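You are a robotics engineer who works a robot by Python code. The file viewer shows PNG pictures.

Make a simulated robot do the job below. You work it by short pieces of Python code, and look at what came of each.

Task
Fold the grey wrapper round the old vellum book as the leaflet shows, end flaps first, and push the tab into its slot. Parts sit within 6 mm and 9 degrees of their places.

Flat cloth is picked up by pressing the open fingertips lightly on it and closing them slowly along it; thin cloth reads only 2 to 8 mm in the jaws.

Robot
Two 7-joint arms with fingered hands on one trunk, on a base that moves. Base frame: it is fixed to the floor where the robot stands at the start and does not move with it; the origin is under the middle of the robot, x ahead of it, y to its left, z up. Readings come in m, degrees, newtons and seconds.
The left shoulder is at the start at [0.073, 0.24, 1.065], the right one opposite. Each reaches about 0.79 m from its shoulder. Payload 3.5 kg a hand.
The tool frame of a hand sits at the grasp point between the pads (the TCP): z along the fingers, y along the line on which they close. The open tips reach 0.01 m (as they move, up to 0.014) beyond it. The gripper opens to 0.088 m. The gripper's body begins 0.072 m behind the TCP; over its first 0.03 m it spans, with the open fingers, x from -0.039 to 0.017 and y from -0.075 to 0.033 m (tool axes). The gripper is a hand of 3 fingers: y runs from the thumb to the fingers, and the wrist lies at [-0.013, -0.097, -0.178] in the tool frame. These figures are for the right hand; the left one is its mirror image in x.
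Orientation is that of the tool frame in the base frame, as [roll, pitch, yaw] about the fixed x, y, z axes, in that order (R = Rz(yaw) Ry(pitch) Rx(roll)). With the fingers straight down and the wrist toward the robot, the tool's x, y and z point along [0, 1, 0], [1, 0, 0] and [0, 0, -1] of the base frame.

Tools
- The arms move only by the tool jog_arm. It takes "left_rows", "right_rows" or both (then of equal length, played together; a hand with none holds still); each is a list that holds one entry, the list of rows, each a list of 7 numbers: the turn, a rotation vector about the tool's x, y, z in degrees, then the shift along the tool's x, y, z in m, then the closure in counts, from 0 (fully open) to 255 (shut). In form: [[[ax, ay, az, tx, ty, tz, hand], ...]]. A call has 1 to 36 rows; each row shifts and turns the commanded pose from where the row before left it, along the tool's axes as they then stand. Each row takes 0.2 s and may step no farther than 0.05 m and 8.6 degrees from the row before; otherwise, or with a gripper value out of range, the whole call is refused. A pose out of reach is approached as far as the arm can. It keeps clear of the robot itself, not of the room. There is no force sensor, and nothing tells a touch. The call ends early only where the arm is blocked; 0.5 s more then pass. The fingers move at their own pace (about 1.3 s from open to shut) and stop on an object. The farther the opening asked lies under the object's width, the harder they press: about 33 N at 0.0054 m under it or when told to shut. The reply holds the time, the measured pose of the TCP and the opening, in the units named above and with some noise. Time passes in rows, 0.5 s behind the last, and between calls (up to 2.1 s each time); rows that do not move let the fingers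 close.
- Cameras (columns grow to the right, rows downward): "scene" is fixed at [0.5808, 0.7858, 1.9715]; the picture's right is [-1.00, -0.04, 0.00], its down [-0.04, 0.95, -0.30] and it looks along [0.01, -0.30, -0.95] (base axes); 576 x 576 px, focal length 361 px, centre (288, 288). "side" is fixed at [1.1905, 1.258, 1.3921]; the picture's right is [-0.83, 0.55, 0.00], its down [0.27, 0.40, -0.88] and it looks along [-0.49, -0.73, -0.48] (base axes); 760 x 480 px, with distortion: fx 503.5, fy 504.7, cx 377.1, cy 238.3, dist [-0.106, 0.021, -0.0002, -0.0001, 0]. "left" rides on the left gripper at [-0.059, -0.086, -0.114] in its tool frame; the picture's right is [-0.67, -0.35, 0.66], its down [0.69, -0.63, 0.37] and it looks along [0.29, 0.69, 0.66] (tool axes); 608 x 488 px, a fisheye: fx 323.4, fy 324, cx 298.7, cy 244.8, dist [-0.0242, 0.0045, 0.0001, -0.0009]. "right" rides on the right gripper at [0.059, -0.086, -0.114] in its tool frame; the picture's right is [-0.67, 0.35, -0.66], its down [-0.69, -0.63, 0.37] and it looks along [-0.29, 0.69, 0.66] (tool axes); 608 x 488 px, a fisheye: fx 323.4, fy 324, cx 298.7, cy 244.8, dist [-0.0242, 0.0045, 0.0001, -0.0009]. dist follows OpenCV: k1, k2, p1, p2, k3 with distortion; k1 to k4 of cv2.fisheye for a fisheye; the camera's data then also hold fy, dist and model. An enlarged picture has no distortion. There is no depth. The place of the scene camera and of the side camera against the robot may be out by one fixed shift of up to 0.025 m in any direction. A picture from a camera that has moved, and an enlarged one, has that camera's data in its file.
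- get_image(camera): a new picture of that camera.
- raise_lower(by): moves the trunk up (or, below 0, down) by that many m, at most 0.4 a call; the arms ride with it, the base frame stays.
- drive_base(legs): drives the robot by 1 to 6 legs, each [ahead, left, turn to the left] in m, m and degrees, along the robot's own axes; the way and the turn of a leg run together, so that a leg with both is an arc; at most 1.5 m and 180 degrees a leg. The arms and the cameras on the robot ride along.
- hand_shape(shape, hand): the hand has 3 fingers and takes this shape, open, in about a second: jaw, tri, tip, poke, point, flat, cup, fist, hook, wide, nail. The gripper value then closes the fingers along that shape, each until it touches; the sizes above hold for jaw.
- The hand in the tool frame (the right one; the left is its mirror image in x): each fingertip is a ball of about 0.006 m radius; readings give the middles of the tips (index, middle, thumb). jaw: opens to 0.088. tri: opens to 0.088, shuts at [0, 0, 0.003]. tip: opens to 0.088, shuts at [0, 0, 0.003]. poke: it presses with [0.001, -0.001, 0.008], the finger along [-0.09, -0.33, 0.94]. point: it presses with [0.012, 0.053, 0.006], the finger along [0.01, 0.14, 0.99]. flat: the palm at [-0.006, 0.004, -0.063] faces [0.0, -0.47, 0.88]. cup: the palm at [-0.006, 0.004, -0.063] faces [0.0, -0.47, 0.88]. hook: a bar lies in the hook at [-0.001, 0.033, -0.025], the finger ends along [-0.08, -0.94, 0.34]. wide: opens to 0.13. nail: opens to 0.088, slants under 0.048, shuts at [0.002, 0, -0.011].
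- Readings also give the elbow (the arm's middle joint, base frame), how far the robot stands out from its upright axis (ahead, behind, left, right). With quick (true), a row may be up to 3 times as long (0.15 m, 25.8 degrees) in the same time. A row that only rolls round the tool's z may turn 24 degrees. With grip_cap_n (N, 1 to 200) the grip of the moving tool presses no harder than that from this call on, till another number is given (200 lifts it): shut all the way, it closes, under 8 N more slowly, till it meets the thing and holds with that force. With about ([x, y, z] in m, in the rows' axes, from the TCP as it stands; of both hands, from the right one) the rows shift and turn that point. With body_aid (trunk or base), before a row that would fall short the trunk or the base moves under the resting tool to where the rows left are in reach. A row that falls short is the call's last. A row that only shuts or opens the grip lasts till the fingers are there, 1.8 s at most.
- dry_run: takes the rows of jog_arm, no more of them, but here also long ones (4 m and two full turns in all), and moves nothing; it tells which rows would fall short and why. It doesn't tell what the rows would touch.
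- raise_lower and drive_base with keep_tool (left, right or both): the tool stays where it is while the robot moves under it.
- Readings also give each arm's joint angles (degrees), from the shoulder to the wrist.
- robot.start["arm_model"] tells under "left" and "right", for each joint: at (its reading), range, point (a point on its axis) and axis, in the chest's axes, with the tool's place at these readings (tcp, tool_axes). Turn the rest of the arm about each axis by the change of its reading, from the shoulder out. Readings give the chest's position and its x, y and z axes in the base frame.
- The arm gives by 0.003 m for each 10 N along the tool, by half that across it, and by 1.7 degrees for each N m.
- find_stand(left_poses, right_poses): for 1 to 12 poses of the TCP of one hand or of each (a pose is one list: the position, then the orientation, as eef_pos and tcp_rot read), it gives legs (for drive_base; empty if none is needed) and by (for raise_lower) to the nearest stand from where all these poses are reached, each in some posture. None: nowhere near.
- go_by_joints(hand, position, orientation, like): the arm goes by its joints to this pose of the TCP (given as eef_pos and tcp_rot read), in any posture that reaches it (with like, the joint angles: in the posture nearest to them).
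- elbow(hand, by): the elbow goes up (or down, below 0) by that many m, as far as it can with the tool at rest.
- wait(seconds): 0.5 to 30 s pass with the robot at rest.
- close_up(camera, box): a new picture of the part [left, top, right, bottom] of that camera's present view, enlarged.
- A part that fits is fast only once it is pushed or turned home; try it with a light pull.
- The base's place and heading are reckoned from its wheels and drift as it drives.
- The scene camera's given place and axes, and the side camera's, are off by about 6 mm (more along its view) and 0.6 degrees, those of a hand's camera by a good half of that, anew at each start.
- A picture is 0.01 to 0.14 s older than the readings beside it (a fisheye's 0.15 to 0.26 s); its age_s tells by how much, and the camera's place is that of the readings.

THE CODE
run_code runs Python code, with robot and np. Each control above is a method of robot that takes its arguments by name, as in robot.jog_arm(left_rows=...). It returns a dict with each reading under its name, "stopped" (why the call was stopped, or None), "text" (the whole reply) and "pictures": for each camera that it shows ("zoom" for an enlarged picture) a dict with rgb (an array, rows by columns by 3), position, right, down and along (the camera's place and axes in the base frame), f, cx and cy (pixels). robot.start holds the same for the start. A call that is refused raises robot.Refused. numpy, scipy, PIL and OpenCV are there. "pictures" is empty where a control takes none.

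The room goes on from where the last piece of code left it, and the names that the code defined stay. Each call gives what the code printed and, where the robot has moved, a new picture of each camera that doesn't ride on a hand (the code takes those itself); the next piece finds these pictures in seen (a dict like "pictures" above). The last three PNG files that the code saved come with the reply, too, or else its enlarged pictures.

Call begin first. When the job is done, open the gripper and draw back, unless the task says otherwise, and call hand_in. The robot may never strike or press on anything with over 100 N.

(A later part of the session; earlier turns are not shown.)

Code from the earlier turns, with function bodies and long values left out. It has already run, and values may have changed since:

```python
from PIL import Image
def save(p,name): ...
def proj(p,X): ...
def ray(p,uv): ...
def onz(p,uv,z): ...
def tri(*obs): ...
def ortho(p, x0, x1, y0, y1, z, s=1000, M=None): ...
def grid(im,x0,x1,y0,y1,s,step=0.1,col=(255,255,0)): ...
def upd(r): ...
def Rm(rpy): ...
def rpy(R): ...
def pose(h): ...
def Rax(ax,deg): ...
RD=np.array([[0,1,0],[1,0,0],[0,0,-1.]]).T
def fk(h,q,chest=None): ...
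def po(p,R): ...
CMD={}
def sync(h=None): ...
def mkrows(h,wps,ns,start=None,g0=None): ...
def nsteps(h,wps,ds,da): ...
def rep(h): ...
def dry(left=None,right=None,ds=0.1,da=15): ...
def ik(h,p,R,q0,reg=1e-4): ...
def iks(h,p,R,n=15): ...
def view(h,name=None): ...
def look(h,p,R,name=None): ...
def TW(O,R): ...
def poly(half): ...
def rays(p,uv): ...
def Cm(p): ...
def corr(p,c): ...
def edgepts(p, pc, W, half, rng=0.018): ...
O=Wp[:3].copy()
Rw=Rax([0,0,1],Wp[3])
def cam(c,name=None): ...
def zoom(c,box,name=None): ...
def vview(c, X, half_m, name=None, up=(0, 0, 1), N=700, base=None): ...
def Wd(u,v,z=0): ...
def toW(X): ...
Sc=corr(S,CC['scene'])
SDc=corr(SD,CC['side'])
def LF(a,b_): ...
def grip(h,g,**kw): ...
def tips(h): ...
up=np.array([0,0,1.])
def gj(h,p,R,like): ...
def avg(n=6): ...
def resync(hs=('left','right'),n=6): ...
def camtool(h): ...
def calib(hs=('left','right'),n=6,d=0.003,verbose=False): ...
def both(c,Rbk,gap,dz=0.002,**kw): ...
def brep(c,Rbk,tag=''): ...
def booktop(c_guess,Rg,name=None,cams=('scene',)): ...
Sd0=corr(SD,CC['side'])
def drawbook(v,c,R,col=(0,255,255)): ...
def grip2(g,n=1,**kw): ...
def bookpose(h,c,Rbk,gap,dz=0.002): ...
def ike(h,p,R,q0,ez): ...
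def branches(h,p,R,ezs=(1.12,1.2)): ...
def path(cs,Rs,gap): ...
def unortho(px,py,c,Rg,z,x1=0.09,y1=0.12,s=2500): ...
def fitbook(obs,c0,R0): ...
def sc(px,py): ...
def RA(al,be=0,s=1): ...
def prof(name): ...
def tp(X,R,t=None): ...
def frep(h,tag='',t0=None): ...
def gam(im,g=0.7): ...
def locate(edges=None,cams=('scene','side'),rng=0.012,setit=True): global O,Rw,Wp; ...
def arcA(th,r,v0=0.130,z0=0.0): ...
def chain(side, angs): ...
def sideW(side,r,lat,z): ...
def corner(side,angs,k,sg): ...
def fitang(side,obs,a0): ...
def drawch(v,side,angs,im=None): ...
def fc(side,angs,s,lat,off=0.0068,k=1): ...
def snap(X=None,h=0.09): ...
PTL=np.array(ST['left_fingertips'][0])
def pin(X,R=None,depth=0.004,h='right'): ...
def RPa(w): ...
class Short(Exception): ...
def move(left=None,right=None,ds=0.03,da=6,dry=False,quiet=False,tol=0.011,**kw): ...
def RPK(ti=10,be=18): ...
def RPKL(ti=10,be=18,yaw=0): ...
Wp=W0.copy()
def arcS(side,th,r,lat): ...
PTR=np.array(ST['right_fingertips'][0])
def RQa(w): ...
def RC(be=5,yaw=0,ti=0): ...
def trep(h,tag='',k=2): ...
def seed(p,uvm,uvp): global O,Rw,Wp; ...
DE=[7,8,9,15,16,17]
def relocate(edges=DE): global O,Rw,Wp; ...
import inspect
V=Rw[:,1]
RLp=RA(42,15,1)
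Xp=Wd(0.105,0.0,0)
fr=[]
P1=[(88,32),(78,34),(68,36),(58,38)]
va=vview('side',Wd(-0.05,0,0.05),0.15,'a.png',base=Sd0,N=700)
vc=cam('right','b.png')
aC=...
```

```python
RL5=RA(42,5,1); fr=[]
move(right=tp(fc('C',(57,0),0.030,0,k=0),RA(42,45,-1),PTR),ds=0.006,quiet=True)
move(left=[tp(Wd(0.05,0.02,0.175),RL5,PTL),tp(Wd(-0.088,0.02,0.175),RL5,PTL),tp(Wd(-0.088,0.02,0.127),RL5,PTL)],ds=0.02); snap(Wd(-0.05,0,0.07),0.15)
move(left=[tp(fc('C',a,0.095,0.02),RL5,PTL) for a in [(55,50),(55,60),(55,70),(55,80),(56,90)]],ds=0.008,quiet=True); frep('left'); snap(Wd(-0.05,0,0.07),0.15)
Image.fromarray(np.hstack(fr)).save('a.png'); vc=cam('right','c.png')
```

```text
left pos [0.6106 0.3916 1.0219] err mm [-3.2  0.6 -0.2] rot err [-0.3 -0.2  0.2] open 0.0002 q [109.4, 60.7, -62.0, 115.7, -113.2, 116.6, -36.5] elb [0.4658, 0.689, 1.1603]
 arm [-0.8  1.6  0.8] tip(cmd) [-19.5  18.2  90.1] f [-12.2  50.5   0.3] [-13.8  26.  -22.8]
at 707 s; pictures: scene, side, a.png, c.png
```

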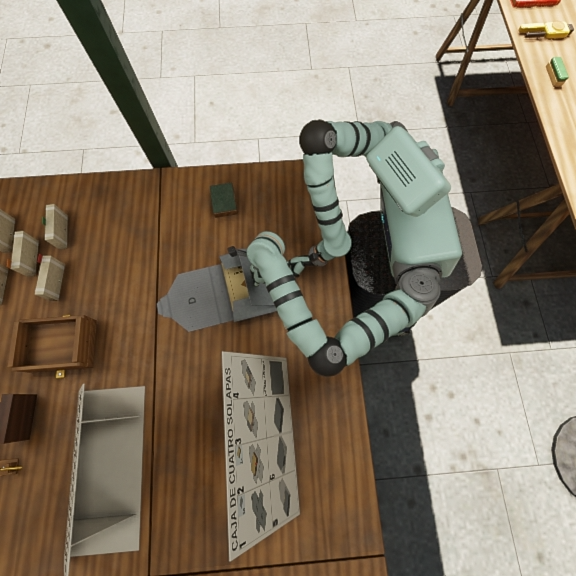

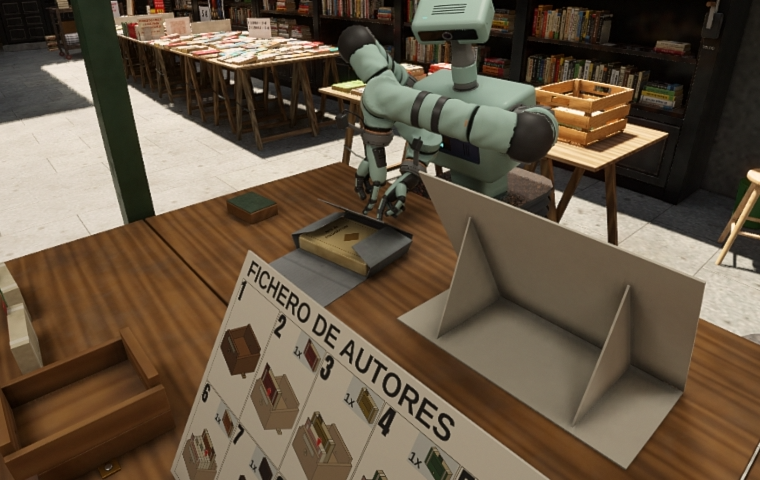

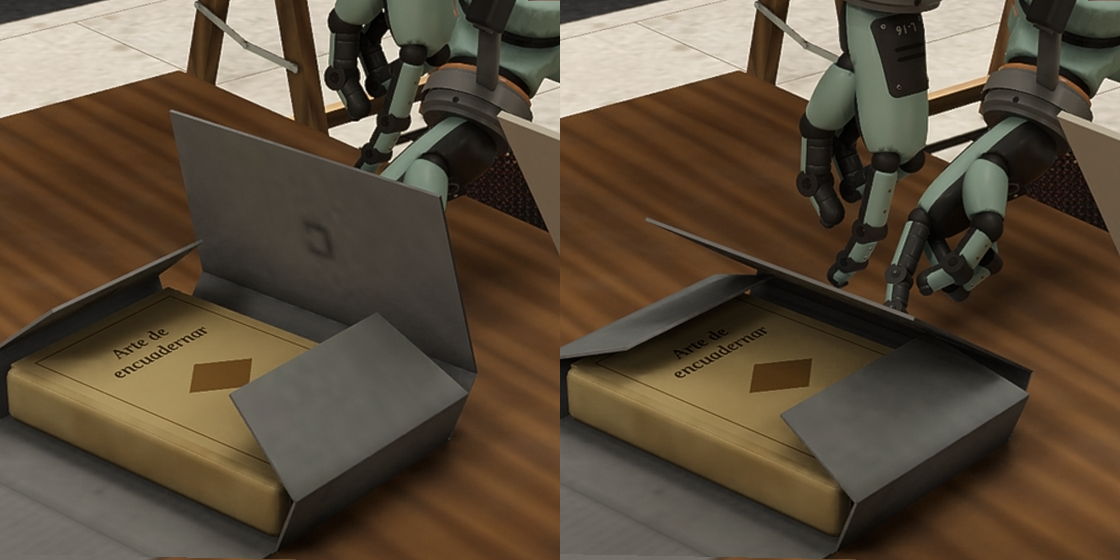

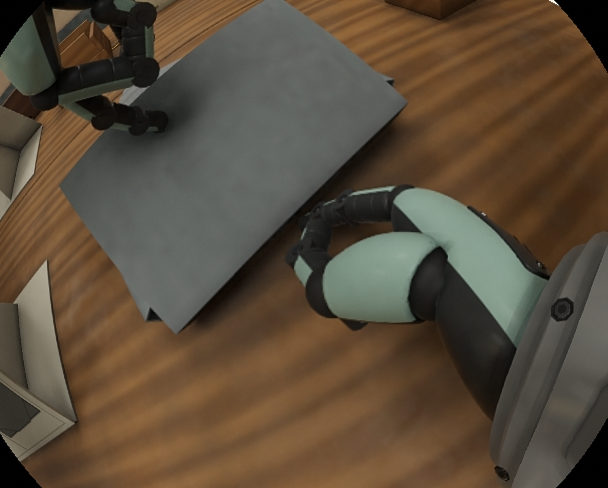

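```python
fr=[]
def both(P,sl=0.093):
    move(left=[tp(fc('C',a,sl,0.02),RL5,PTL) for a,b in P],right=[tp(fc('C',(a[0]+3,0),0.030,0,k=0),RA(42,b,-1),PTR) for a,b in P],ds=0.003,quiet=True); frep('left','L'); frep('right','R'); snap(Wd(-0.02,0,0.04),0.15)
both([((63,90),43),((72,89),41)])
both([((82,86),38),((92,83),35)])
Image.fromarray(np.hstack(fr)).save('a.png'); vc=cam('right','c.png'); locate(DE)
```

```text
L arm [-0.8  2.6  0.5] tip(cmd) [-0.2 20.1 70.9] f [-11.   53.    0.3] [-13.8  26.  -22.8]
R arm [ 0.8  0.6 -1.3] tip(cmd) [-88.4   0.3  26.2] f [11.  52.2  0.1] [ 15.1  26.6 -21.5]
L arm [-1.2  0.5 -0.6] tip(cmd) [20.1 21.1 51.9] f [-12.   53.2  -1. ] [-13.8  26.  -22.8]
R arm [ 0.6  0.4 -0.3] tip(cmd) [-77.5  -0.5  29.1] f [11.3 53.4  0.2] [ 15.1  26.6 -21.5]
wrapper [ 0.7118  0.4415  0.8617 17.7825] shift [ 5.4 -0.1  0. ] 0.44 n 75 med 0.09
at 712 s; pictures: scene, side, a.png, c.png
```

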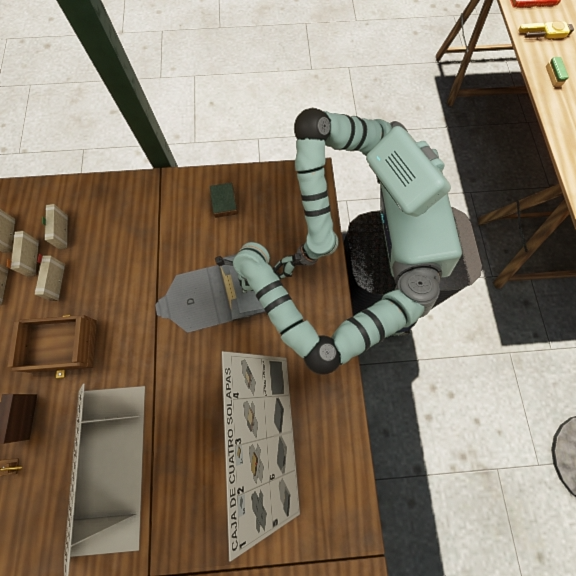

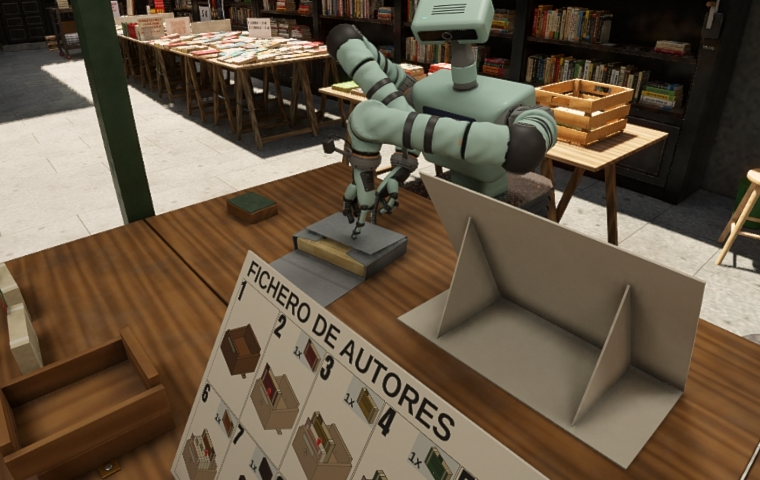

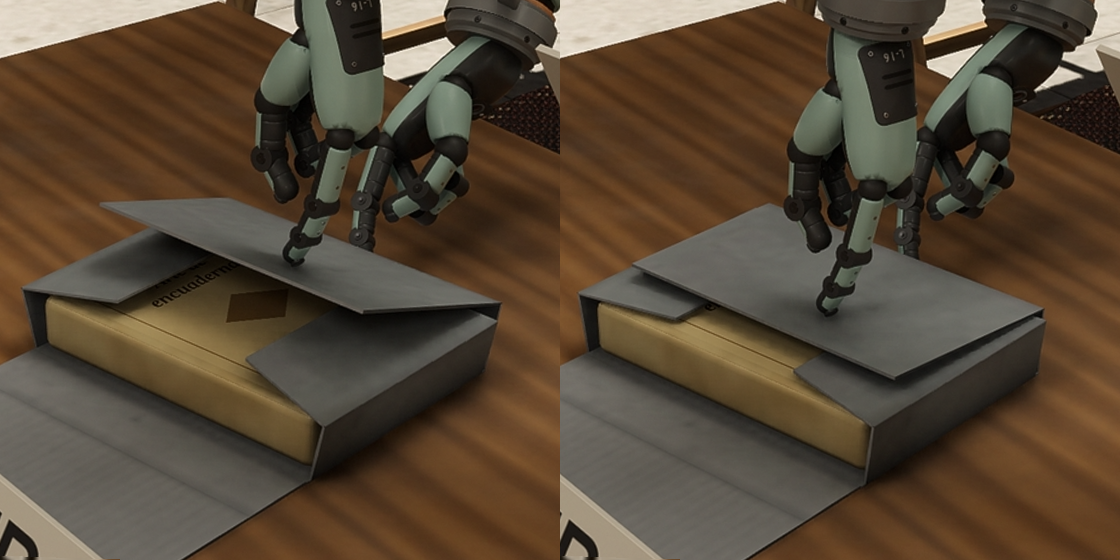

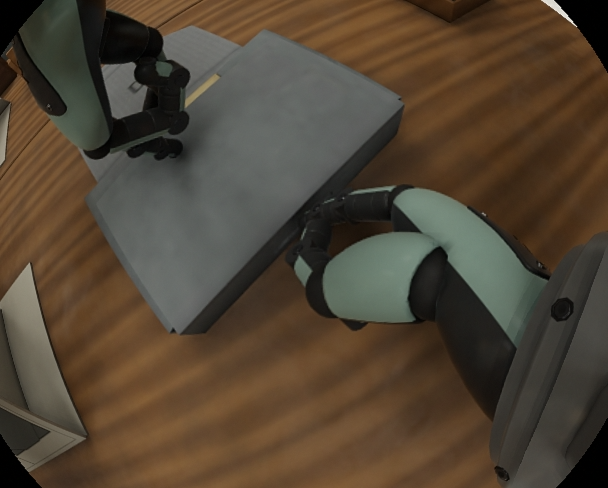

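```python
fr=[]
pl=toW(CMD['left'][0]+RL5@PTL); print(pl)
move(left=tp(Wd(pl[0]+0.002,pl[1],0.0425),RL5,PTL),ds=0.002,quiet=True); frep('left','L')
move(left=tp(Wd(pl[0]+0.008,pl[1],0.0415),RL5,PTL),right=tp(fc('C',(96,0),0.030,0,k=0),RA(42,35,-1),PTR),ds=0.0015,quiet=True); frep('left','L'); frep('right','R')
locate(DE)
va=vview('side',Wd(-0.0,0.03,0.03),0.13,'a.png',base=Sd0,N=700); vc=cam('right','c.png')
```

```text
[0.01517829 0.01998146 0.05205646]
L arm [-1.9  2.6  1.7] tip(cmd) [15.7 18.2 41.9] f [-10.8  51.3   1.2] [-13.8  26.  -22.8]
L arm [-3.7  1.1  1.7] tip(cmd) [21.7 18.2 40.9] f [-10.8  51.3   1.2] [-13.8  26.  -22.8]
R arm [ 0.5  0.  -1.2] tip(cmd) [-77.5   1.2  29.8] f [11.2 51.6  0.7] [ 15.1  26.6 -21.5]
wrapper [ 0.7119  0.4416  0.8617 17.7424] shift [0.1 0.1 0. ] -0.04 n 74 med 0.09
at 715 s; pictures: scene, side, a.png, c.png
```

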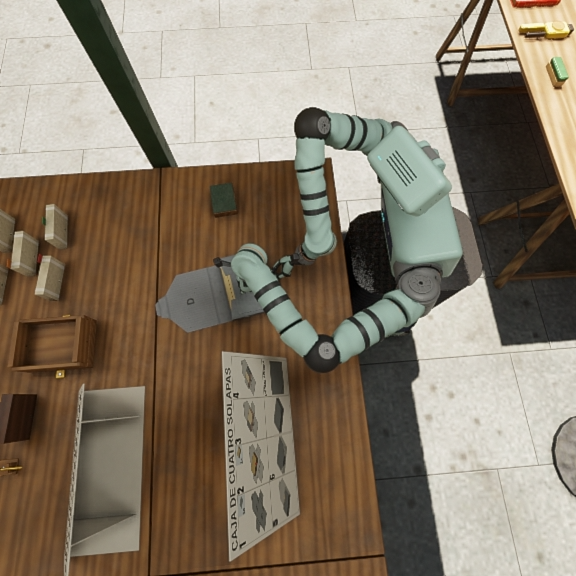

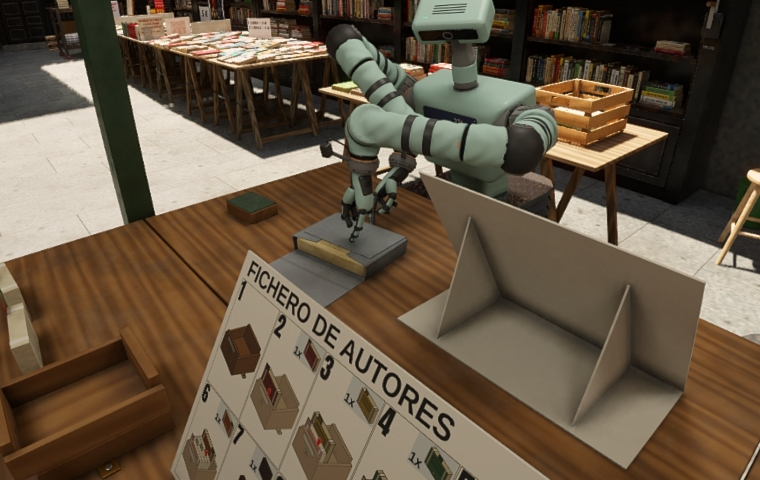

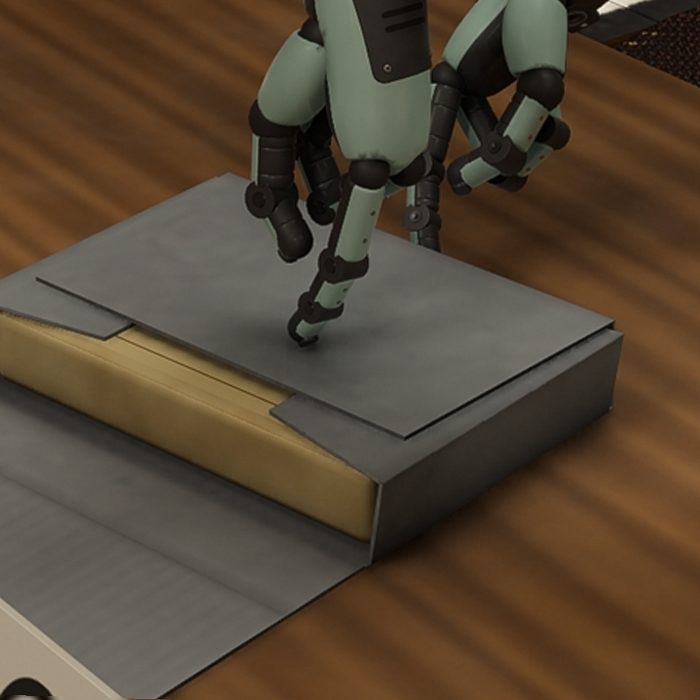

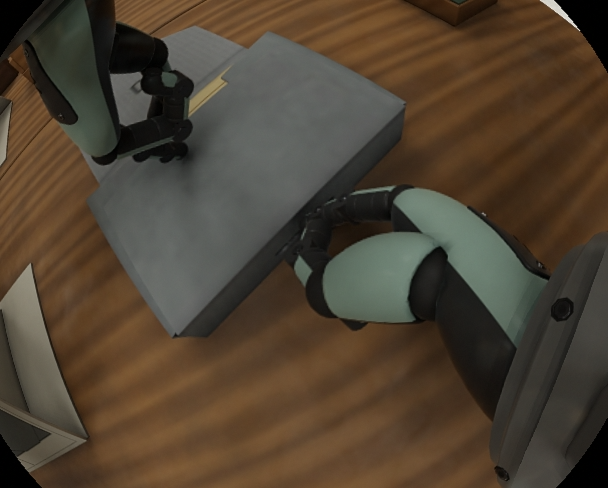

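```python
aC=fitang('C',[(va,(613,321),1,1),(va,(406,436),2,1),(va,(36,279),2,-1),(va,(228,174),1,-1),(vc,(175,335),1,1),(vc,(404,104),1,-1)],(90,90))
aA=fitang('A',[(va,(381,486),1,1),(va,(622,335),1,-1),(va,(270,412),2,1)],(85,95))
im=drawch(va,'C',aC); im=drawch(va,'A',aA,im); Image.fromarray(im).save('a.png')
zoom('right',[200,160,380,320],'b.png')
```

```text
C [94.3 86. ] res 2.5 [[0.073, -0.0008], [0.0701, 0.0371], [-0.0449, 0.0364]]
A [80.6 99.9] res 0.7 [[0.0985, -0.0008], [0.1043, 0.0342], [0.0423, 0.0337]]
at 715 s; pictures: a.png, b.png
```

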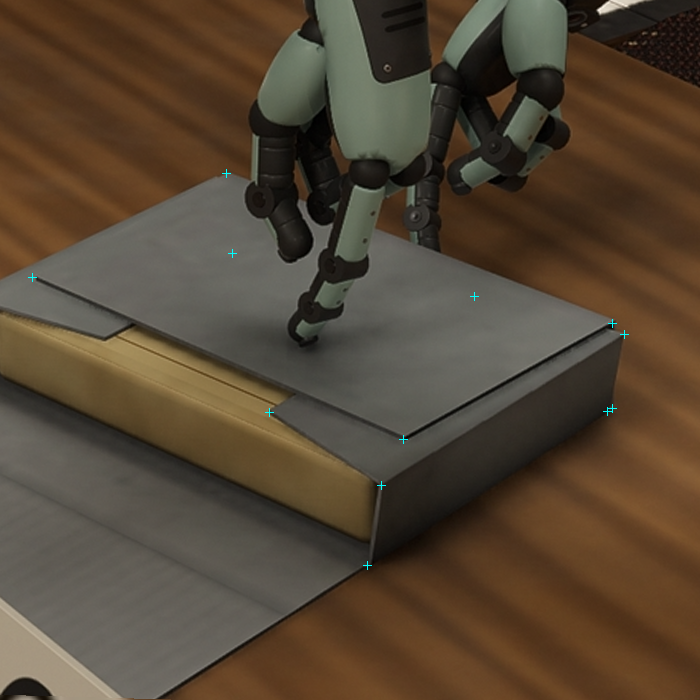

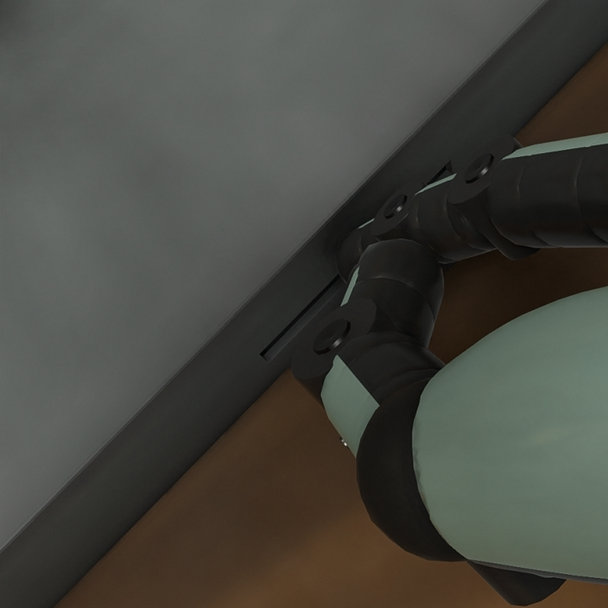

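```python
pl=toW(CMD['left'][0]+RL5@PTL)
move(left=[tp(Wd(pl[0]-0.002,pl[1],0.06),RL5,PTL),tp(Wd(pl[0]-0.012,pl[1],0.085),RL5,PTL),tp(Wd(pl[0]-0.04,pl[1],0.125),RL5,PTL),tp(Wd(pl[0]-0.06,pl[1],0.16),RL5,PTL)],
     right=[tp(fc('C',(w,0),0.030,0,k=0),RA(42,b,-1),PTR) for w,b in[(88,37),(76,40),(64,42),(50,42)]],ds=0.008,quiet=True)
move(left=tp(Wd(0.10,0.09,0.17),RA(42,15,1),PTL),right=[tp(Wd(-0.135,0,0.06),RA(42,32,-1),PTR),tp(Wd(-0.12,-0.06,0.14),RA(42,25,-1),PTR)],ds=0.02) if False else None
move(left=tp(Wd(0.10,0.09,0.17),RA(42,15,1),PTL),right=tp(Wd(-0.135,-0.02,0.09),RA(42,28,-1),PTR),ds=0.02)
locate(DE)
va=vview('side',Wd(-0.0,0.0,0.05),0.16,'a.png',base=Sd0,N=700); vc=cam('right','b.png')
vs=zoom('scene',[150,140,370,360],'c.png')
```

```text
left pos [0.7706 0.5169 1.0629] err mm [-1.2  2.7  0.9] rot err [-0.2  0.2 -0.2] open 0.0 q [114.9, 63.1, -74.2, 81.1, -117.9, 110.2, -71.0] elb [0.4594, 0.6924, 1.1797]
right pos [0.5544 0.4093 0.978 ] err mm [ 2.8 -1.   0.5] rot err [-0.1 -0.  -0.1] open 0.0 q [147.2, 34.7, -101.3, 121.6, -107.0, 65.1, -0.7] elb [0.5104, 0.0862, 1.2916]
wrapper [ 0.712   0.4415  0.8617 17.8008] shift [ 0.  -0.2  0. ] 0.06 n 71 med 0.09
at 722 s; pictures: scene, side, a.png, b.png, c.png
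```

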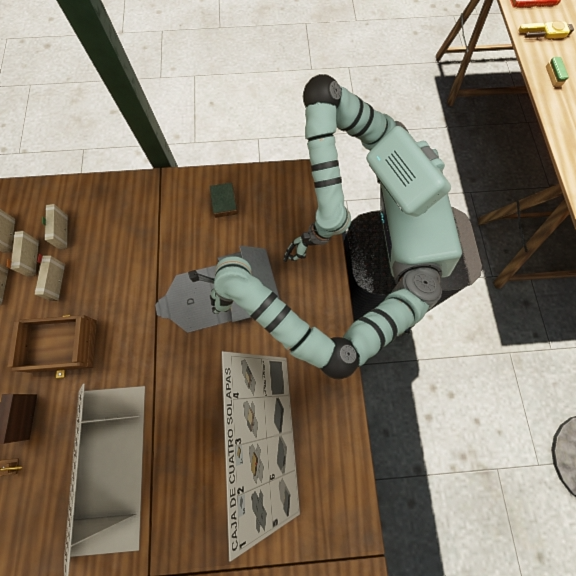

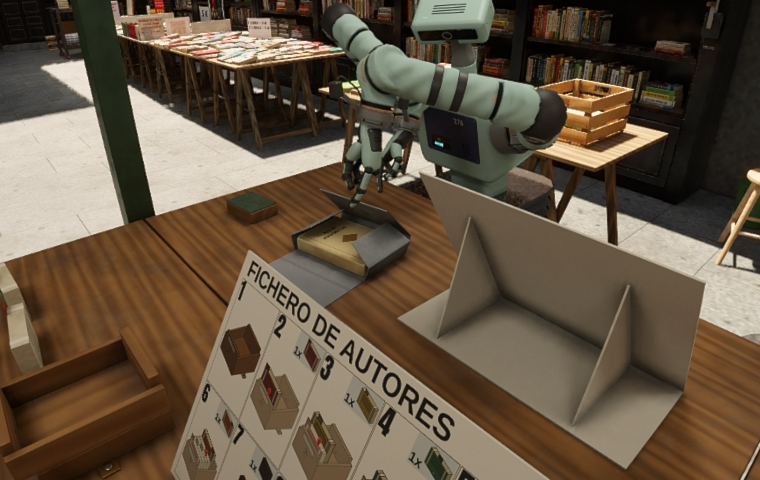

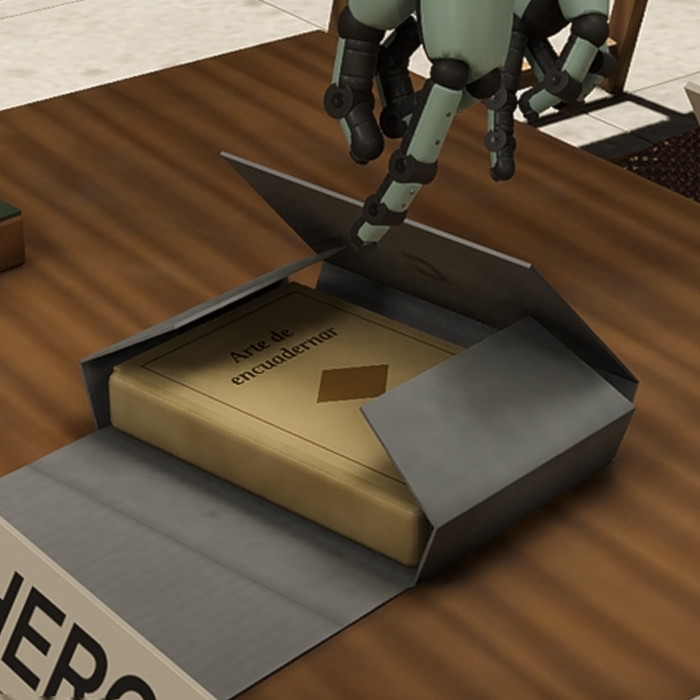

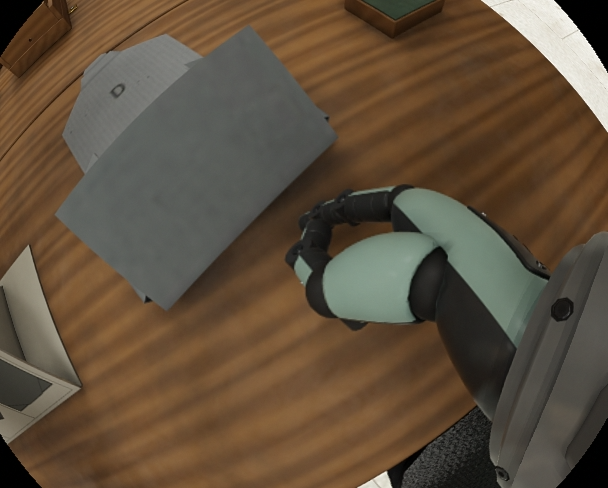

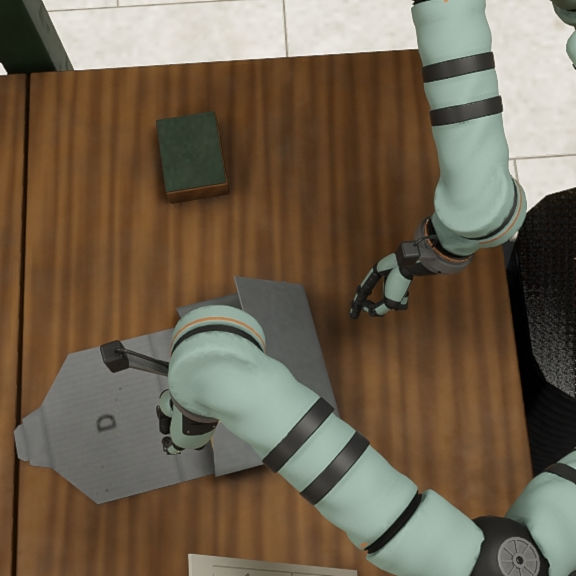

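```python
aC=fitang('C',[(va,(637,382),1,1),(va,(530,265),2,1),(va,(221,153),2,-1),(vc,(167,309),1,1),(vc,(336,135),1,-1),(vc,(55,214),2,1),(vc,(248,25),2,-1)],(70,65))
aA=fitang('A',[(va,(436,527),1,1),(va,(634,409),1,-1),(va,(361,408),2,1),(va,(533,317),2,-1)],(70,80))
aB=fitang('B',[(va,(80,362),1,1),(va,(175,327),2,1)],(70,80))
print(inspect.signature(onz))
for n,uv,z in [('blk',(170,203),0.86),('blk',(230,196),0.86),('blktop',(157,119),0.891),('blktop',(214,112),0.891),('edgeR',(100,70),0.86),('edgeR',(400,51),0.86),('edgeN',(507,270),0.86),('edgeN',(530,440),0.86)]:
    print(n,onz(vs,uv,z).round(3))
for c,ps in [((0.59,0.38),-80),((0.60,0.36),-80),((0.62,0.36),-75),((0.60,0.33),-80)]:
    R=Rax([0,0,1],ps); print(c,[proj(SDc,np.r_[c,0.8617]+R@np.array(x)).round().tolist() for x in [(-0.075,-0.04,0.015),(-0.075,0.04,0.015),(0.29,0,0)]])
```

```text
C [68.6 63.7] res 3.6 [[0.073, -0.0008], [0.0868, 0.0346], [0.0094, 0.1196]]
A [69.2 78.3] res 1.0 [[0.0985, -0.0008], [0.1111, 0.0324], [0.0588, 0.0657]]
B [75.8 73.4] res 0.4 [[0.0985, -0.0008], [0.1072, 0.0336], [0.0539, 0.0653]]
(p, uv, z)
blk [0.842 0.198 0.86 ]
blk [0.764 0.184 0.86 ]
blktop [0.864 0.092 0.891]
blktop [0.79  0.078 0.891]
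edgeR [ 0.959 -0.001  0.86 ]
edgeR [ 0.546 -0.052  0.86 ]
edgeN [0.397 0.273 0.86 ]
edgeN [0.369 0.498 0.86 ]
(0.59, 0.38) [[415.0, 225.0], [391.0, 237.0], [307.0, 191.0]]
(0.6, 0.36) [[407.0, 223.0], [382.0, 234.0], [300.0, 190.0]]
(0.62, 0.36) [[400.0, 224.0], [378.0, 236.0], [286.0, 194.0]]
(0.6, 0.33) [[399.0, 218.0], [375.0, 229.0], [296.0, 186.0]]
at 722 s; pictures: none, as the robot has not moved
```

```python
RLh=RA(42,22,1); RRh=RA(42,25,-1)
move(left=[tp(Wd(0.125,0.093,0.10),RLh,PTL),tp(Wd(0.125,0.093,0.10),RLh,PTL),tp(Wd(0.125,0.093,0.08),RLh,PTL)],
     right=[tp(Wd(-0.11,-0.15,0.13),RRh,PTR),tp(Wd(0.05,-0.17,0.11),RRh,PTR),tp(Wd(0.122,-0.10,0.08),RRh,PTR)],ds=0.025)
move(left=tp(Wd(0.122,0.093,0.010),RLh,PTL),right=tp(Wd(0.122,-0.095,0.010),RRh,PTR),ds=0.01)
va=vview('side',Wd(0.05,0.0,0.05),0.16,'a.png',base=Sd0,N=700)
```

```text
left pos [0.7882 0.5258 0.9682] err mm [-3.1  2.3 -1. ] rot err [-0.2  0.1  0.3] open 0.0 q [101.0, 64.2, -71.5, 90.7, -125.3, 94.1, -57.6] elb [0.4578, 0.7134, 1.1254]
right pos [0.8227 0.4126 0.9684] err mm [ 0.5 -0.2 -0.4] rot err [-0.3 -0.1  0.1] open 0.0 q [126.0, 27.2, -105.0, 61.0, -88.3, 66.5, -62.9] elb [0.5705, 0.1091, 1.189]
left pos [0.7871 0.5251 0.8976] err mm [-1.4  2.5 -1.6] rot err [-0.2  0.1  0.3] open 0.0 q [93.1, 62.7, -72.2, 92.8, -128.9, 86.5, -51.5] elb [0.4607, 0.7172, 1.0896]
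right pos [0.8244 0.4171 0.8984] err mm [ 3.7 -0.5 -0.4] rot err [-0.2 -0.2 -0. ] open 0.0 q [119.8, 24.4, -106.6, 61.4, -91.7, 59.3, -56.6] elb [0.5837, 0.1143, 1.1507]
at 728 s; pictures: scene, side, a.png
```

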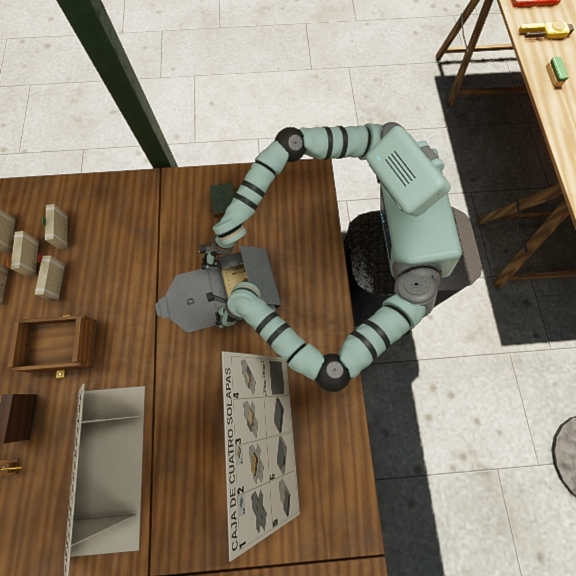

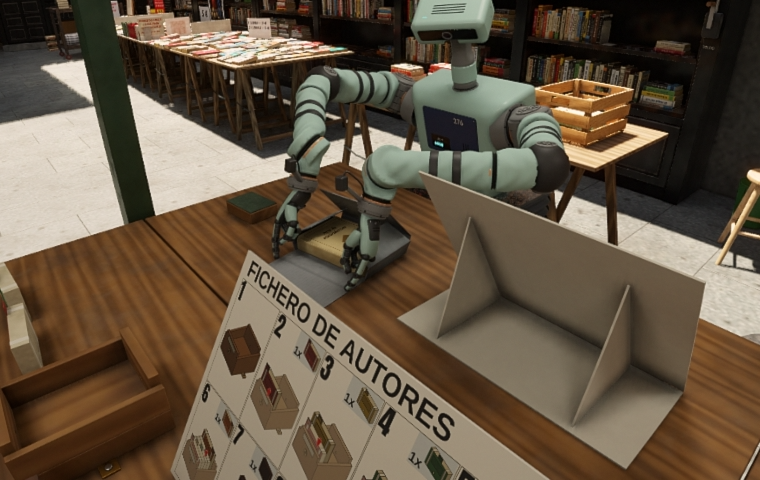

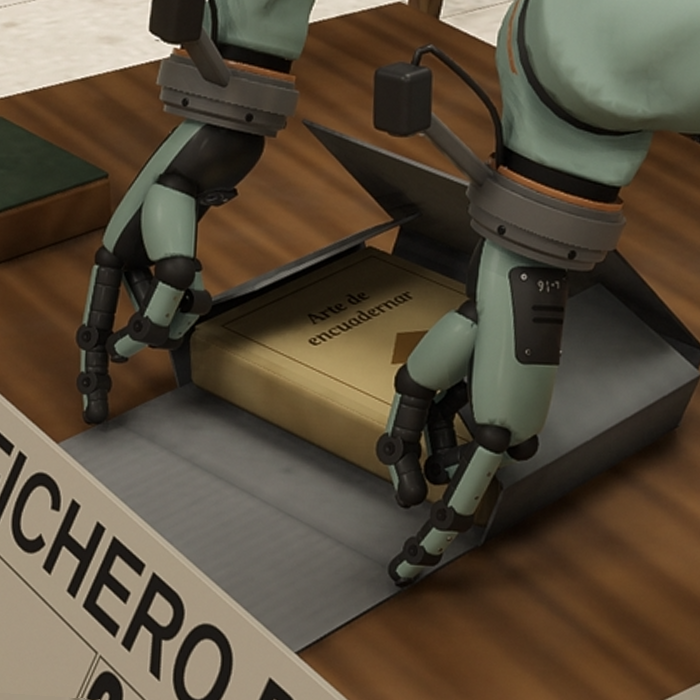

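```python
def setW(W):
    global Wp,O,Rw
    Wp=np.array(W,float); O=Wp[:3].copy(); Rw=Rax([0,0,1],Wp[3])
def carry(hs,du,dv,dpsi,n=6,ds=0.008):
    # rigid motion of hands with the wrapper frame: body-frame twist (du,dv,dpsi)
    rel={h:(toW(CMD[h][0]),Rw.T@CMD[h][1]) for h in hs}; W=Wp.copy(); wp={h:[] for h in hs}
    for i in range(n):
        Rm=Rax([0,0,1],W[3]+dpsi/n/2); W[:3]+=Rm@[du/n,dv/n,0]; W[3]+=dpsi/n; R=Rax([0,0,1],W[3])
        for h in hs: wp[h].append((W[:3]+R@rel[h][0],R@rel[h][1]))
    move(**wp,ds=ds,da=3); setW(W)
move(left=tp(Wd(0.11,0.093,0.010),RLh,PTL),right=tp(Wd(0.11,-0.095,0.010),RRh,PTR),ds=0.004,quiet=True)
carry(('left','right'),-0.06,0,-17)
relocate()
va=vview('side',Wd(0.05,0.0,0.05),0.16,'a.png',base=Sd0,N=700)
```

```text
left pos [0.7385 0.4876 0.8995] err mm [0.7 0.7 0.3] rot err [-0.1 -0.1  0.3] open 0.0 q [90.0, 66.5, -69.1, 104.0, -125.9, 83.6, -61.0] elb [0.4424, 0.7367, 1.0883]
right pos [0.7403 0.3776 0.8971] err mm [ 2.3  0.6 -1.7] rot err [-0.5 -0.   0.1] open 0.0 q [131.4, 31.2, -114.6, 92.8, -103.4, 59.1, -12.2] elb [0.5649, 0.0918, 1.2179]
coarse 0.42 [0. 0. 0.] 1.0
wrapper [0.6523 0.4334 0.8617 1.1779] shift [-0.7  1.7  0. ] -0.62 n 66 med 0.18
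at 732 s; pictures: scene, side, a.png
```

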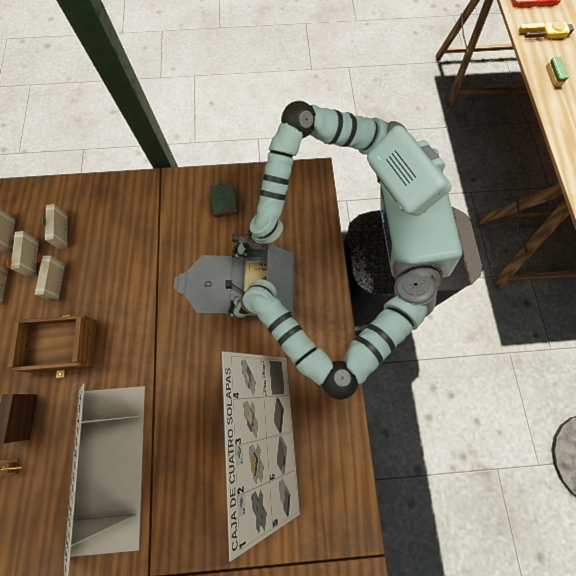

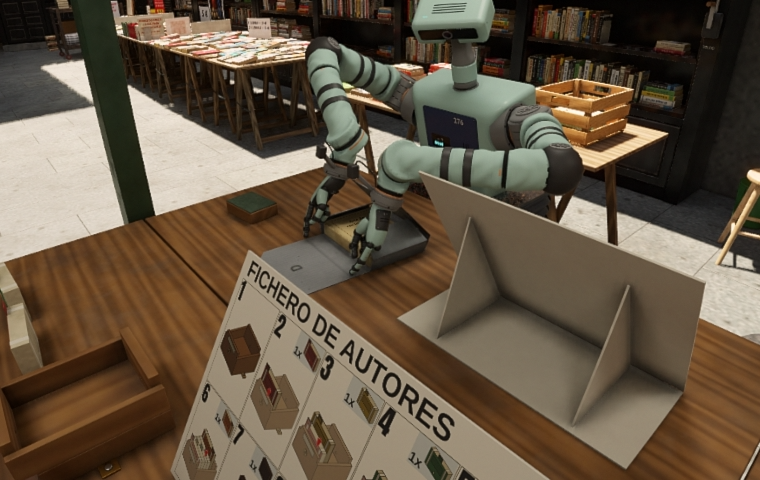

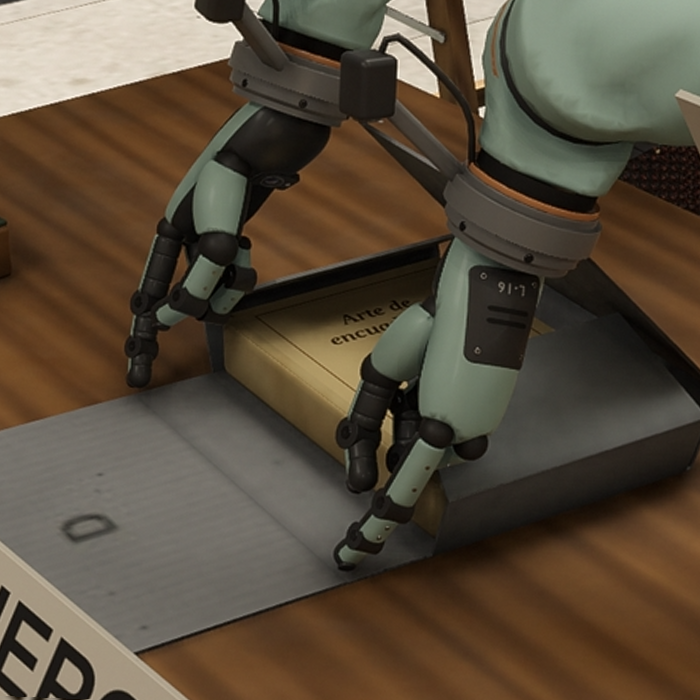

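```python
carry(('left','right'),-0.06,0,-19)
locate(DE)
carry(('left','right'),-0.055,0,-20)
relocate()
va=vview('side',Wd(0.05,0.0,0.05),0.2,'a.png',base=Sd0,N=700)
```

```text
left pos [0.6892 0.4672 0.8999] err mm [-2.3  2.5  0.7] rot err [-0.3 -0.1  0.1] open 0.0 q [88.0, 70.8, -67.3, 111.4, -118.5, 79.1, -75.9] elb [0.4252, 0.7483, 1.0846]
right pos [0.6554 0.3625 0.8991] err mm [-0.4  1.7  0.3] rot err [-0.2  0.3  0.2] open 0.0 q [139.6, 27.8, -113.8, 108.3, -106.4, 68.9, 19.7] elb [0.5367, 0.1162, 1.2482]
wrapper [  0.5909   0.4418   0.8617 -18.0238] shift [-2.1 -1.   0. ] -0.2 n 88 med 0.22
left pos [0.6433 0.458  0.9001] err mm [-1.6  3.3  0.9] rot err [-0.3 -0.2  0.6] open 0.0 q [86.5, 74.1, -66.3, 115.5, -109.4, 76.6, -95.8] elb [0.4095, 0.7625, 1.0926]
right pos [0.5775 0.3686 0.8999] err mm [ 1.6 -0.6  1.1] rot err [-0.3  0.   0.1] open 0.0 q [143.3, 18.2, -107.2, 110.1, -100.6, 81.0, 42.0] elb [0.5148, 0.1697, 1.2527]
coarse 0.41 [0. 3. 0.] 1.0
wrapper [  0.5445   0.4671   0.8617 -36.4469] shift [ 1.7 -2.2  0. ] 0.58 n 88 med 0.29
at 737 s; pictures: scene, side, a.png
```

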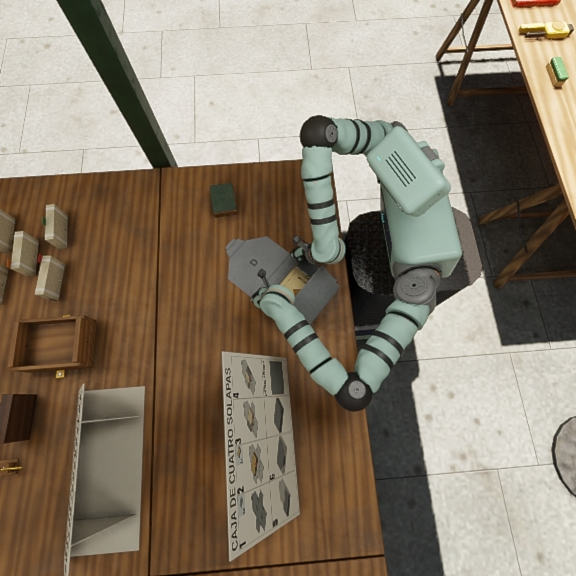

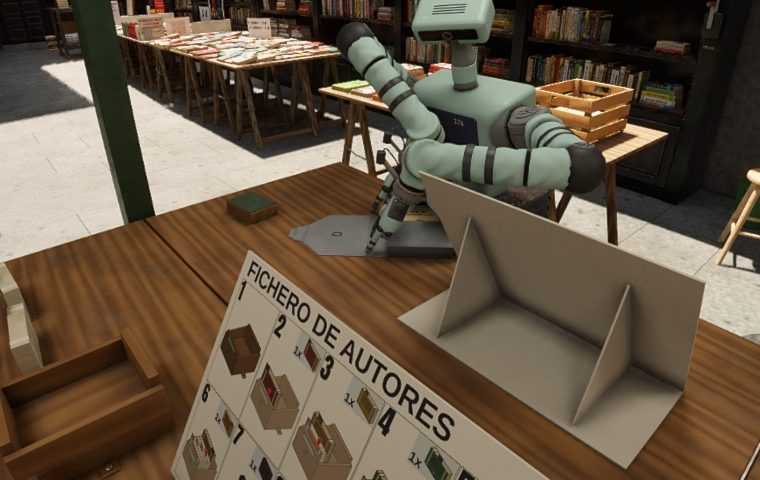

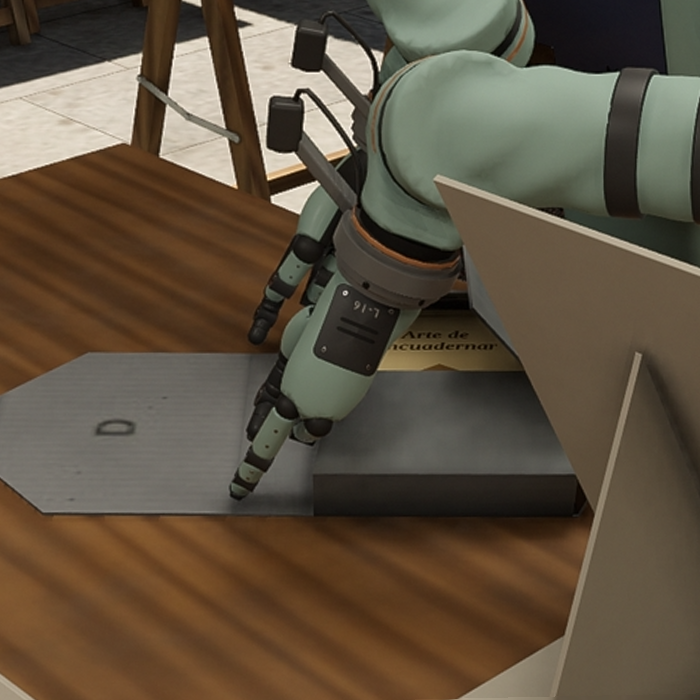

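```python
def RY(al,be,s,yaw): return Rax([0,0,1],yaw)@Rax([0,1,0],-be)@Rax([1,0,0],-s*al)@Rax([0,0,1],s*90)@RD
U=Rw[:,0];V=Rw[:,1]
pl,Rl=CMD['left']; pr,Rr=CMD['right']
move(left=[(pl+U*0.01+up*0.002,Rl),(pl+U*0.015+up*0.09,Rl),tp(Wd(0.08,0.11,0.15),RY(42,12,1,-10),PTL)],
     right=[(pr+U*0.01+up*0.002,Rr),(pr+U*0.02+up*0.06,Rr),tp([0.62,0.19,0.98],RY(42,15,-1,0),PTR)],ds=0.02)
RLq=RY(42,8,1,15)
branches('left',*tp(Wd(-0.09,0.07,0.012),RLq,PTL),ezs=(1.12,1.2))
move(left=[tp(Wd(-0.03,0.10,0.16),RLq,PTL),tp(Wd(-0.11,0.07,0.14),RLq,PTL),tp(Wd(-0.11,0.07,0.012),RLq,PTL)],dry=True)
```

```text
left pos [0.6468 0.474  1.0418] err mm [-1.7  1.1 -1.2] rot err [ 0.1 -0.1  0. ] open 0.0 q [109.3, 74.8, -66.5, 108.5, -108.0, 108.0, -80.9] elb [0.4121, 0.7398, 1.1682]
right pos [0.601  0.2281 1.0126] err mm [ 1.7 -0.9  1.3] rot err [ 0.  -0.1  0. ] open 0.0 q [149.0, 69.7, -109.2, 130.8, -91.7, 76.0, -22.8] elb [0.4745, -0.0898, 1.2789]
   [-119, 122, 137, 140, 116, -94, -169] e0 m-53 el[0.28, 0.8, 1.12] | [65, 98, -42, 146, -113, 93, -42] e0 m-2 el[0.29, 0.8, 1.12]
   [-24, 122, 41, 140, 121, -71, -179] e0 m-7 el[0.28, 0.77, 1.2] | [148, 98, -136, 146, -108, 72, -35] e0 m-2 el[0.29, 0.78, 1.2]
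13 left hand would fall short: row 12, 13 (row 12: joint 4 at its end (1 is at the shoulder); short by 0.017 m and 0.0 degrees; another posture of the arm reaches the last pose; with body_aid the robot looks for a place from which the rows are in reach)
left fingertips at the last pose, as now bent (base frame): [[0.496, 0.59, 0.873], [0.469, 0.572, 0.944], [0.494, 0.585, 0.907]]
at 741 s; pictures: scene, side
```

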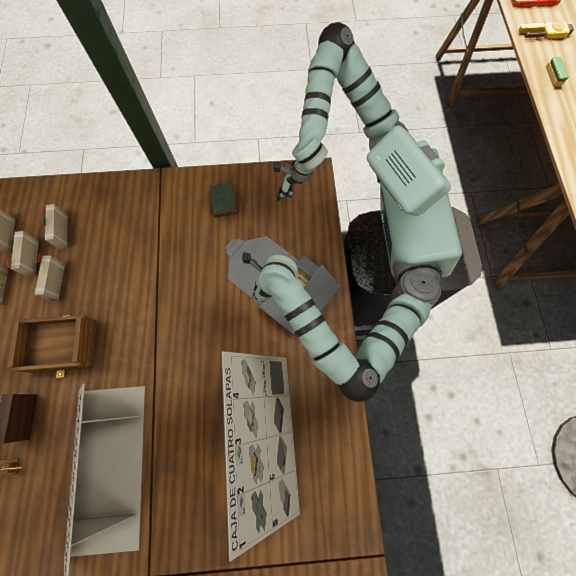

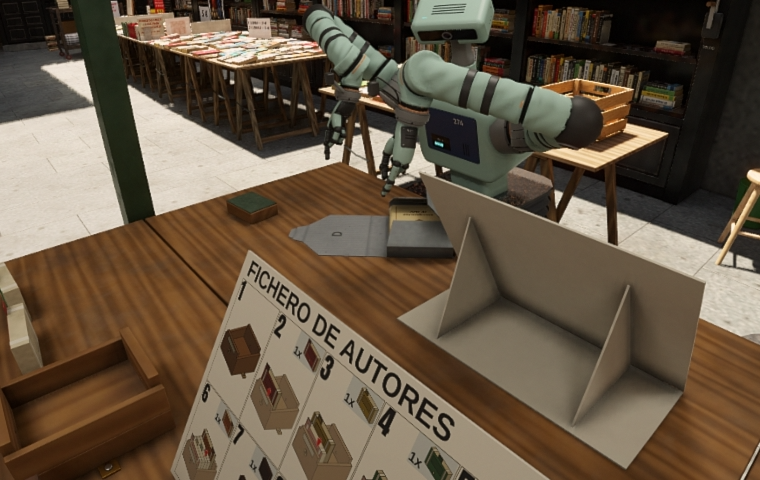

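```python
RLq=RY(42,-4,1,15)
move(left=[tp(Wd(-0.02,0.11,0.16),RLq,PTL),tp(Wd(-0.105,0.08,0.14),RLq,PTL),tp(Wd(-0.108,0.075,0.05),RLq,PTL),tp(Wd(-0.10,0.07,0.012),RLq,PTL)],ds=0.02)
uv=proj(Sc,Wd(0,0)); vs=zoom('scene',[uv[0]-90,uv[1]-90,uv[0]+90,uv[1]+90],'a.png'); cam('left','b.png')
```

```text
left pos [0.5052 0.5432 0.9078] err mm [-1.1  0.7 -1.3] rot err [-0.4 -0.4  0.3] open 0.0 q [89.8, 98.9, -71.3, 138.3, -100.9, 91.6, -49.5] elb [0.2972, 0.797, 1.1486]
at 745 s; pictures: scene, side, a.png, b.png
```

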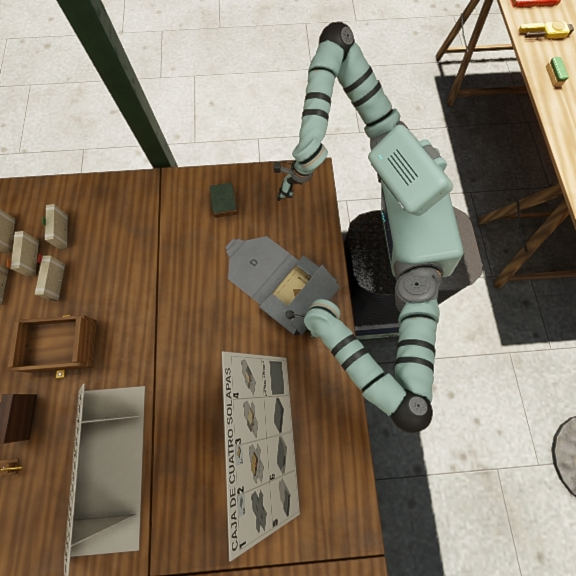

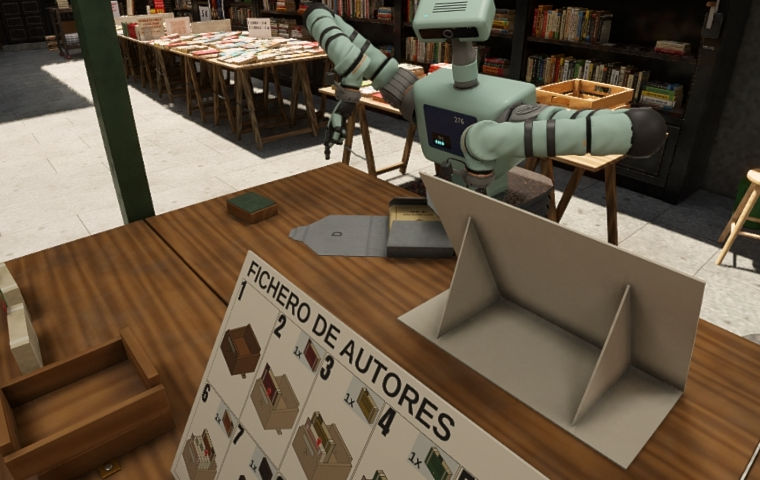

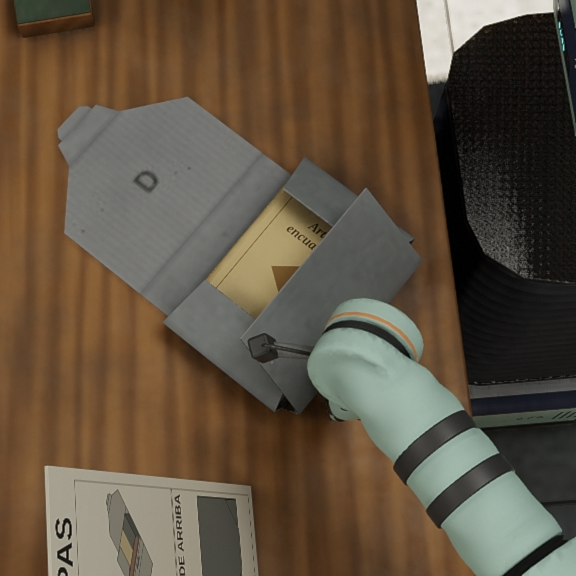

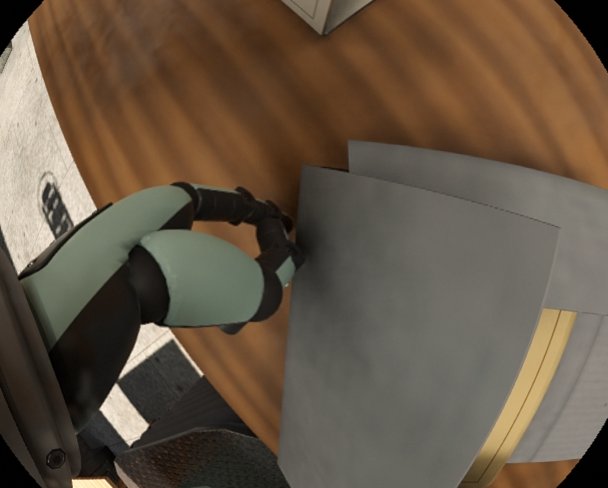

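```python
def pushpath(h,pt,R,t,du,dv,dpsi,n=6,ds=0.006):
    W=Wp.copy(); wp=[tp(Wd(*pt),R,t)]
    for i in range(n):
        Rm=Rax([0,0,1],W[3]+dpsi/n/2); W[:3]+=Rm@[du/n,dv/n,0]; W[3]+=dpsi/n
        wp.append(tp(W[:3]+Rax([0,0,1],W[3])@np.array(pt),R,t))
    move(**{h:wp},ds=ds,quiet=True); setW(W)
RLq=RY(51,-3,1,12)
move(left=tp(Wd(-0.095,0.07,0.012),RLq,PTL),ds=0.006,quiet=True)
pushpath('left',(-0.084,0.07,0.012),RLq,PTL,0.025,0,-22)
relocate()
uv=proj(Sc,Wd(0.05,0)); vs=zoom('scene',[uv[0]-100,uv[1]-100,uv[0]+100,uv[1]+100],'a.png')
```

```text
coarse 0.48 [ 6. 12.  0.] 7.0
wrapper [  0.5756   0.4491   0.8617 -51.1805] shift [1.2 0.2 0. ] 0.27 n 105 med 0.21
at 749 s; pictures: scene, side, a.png
```

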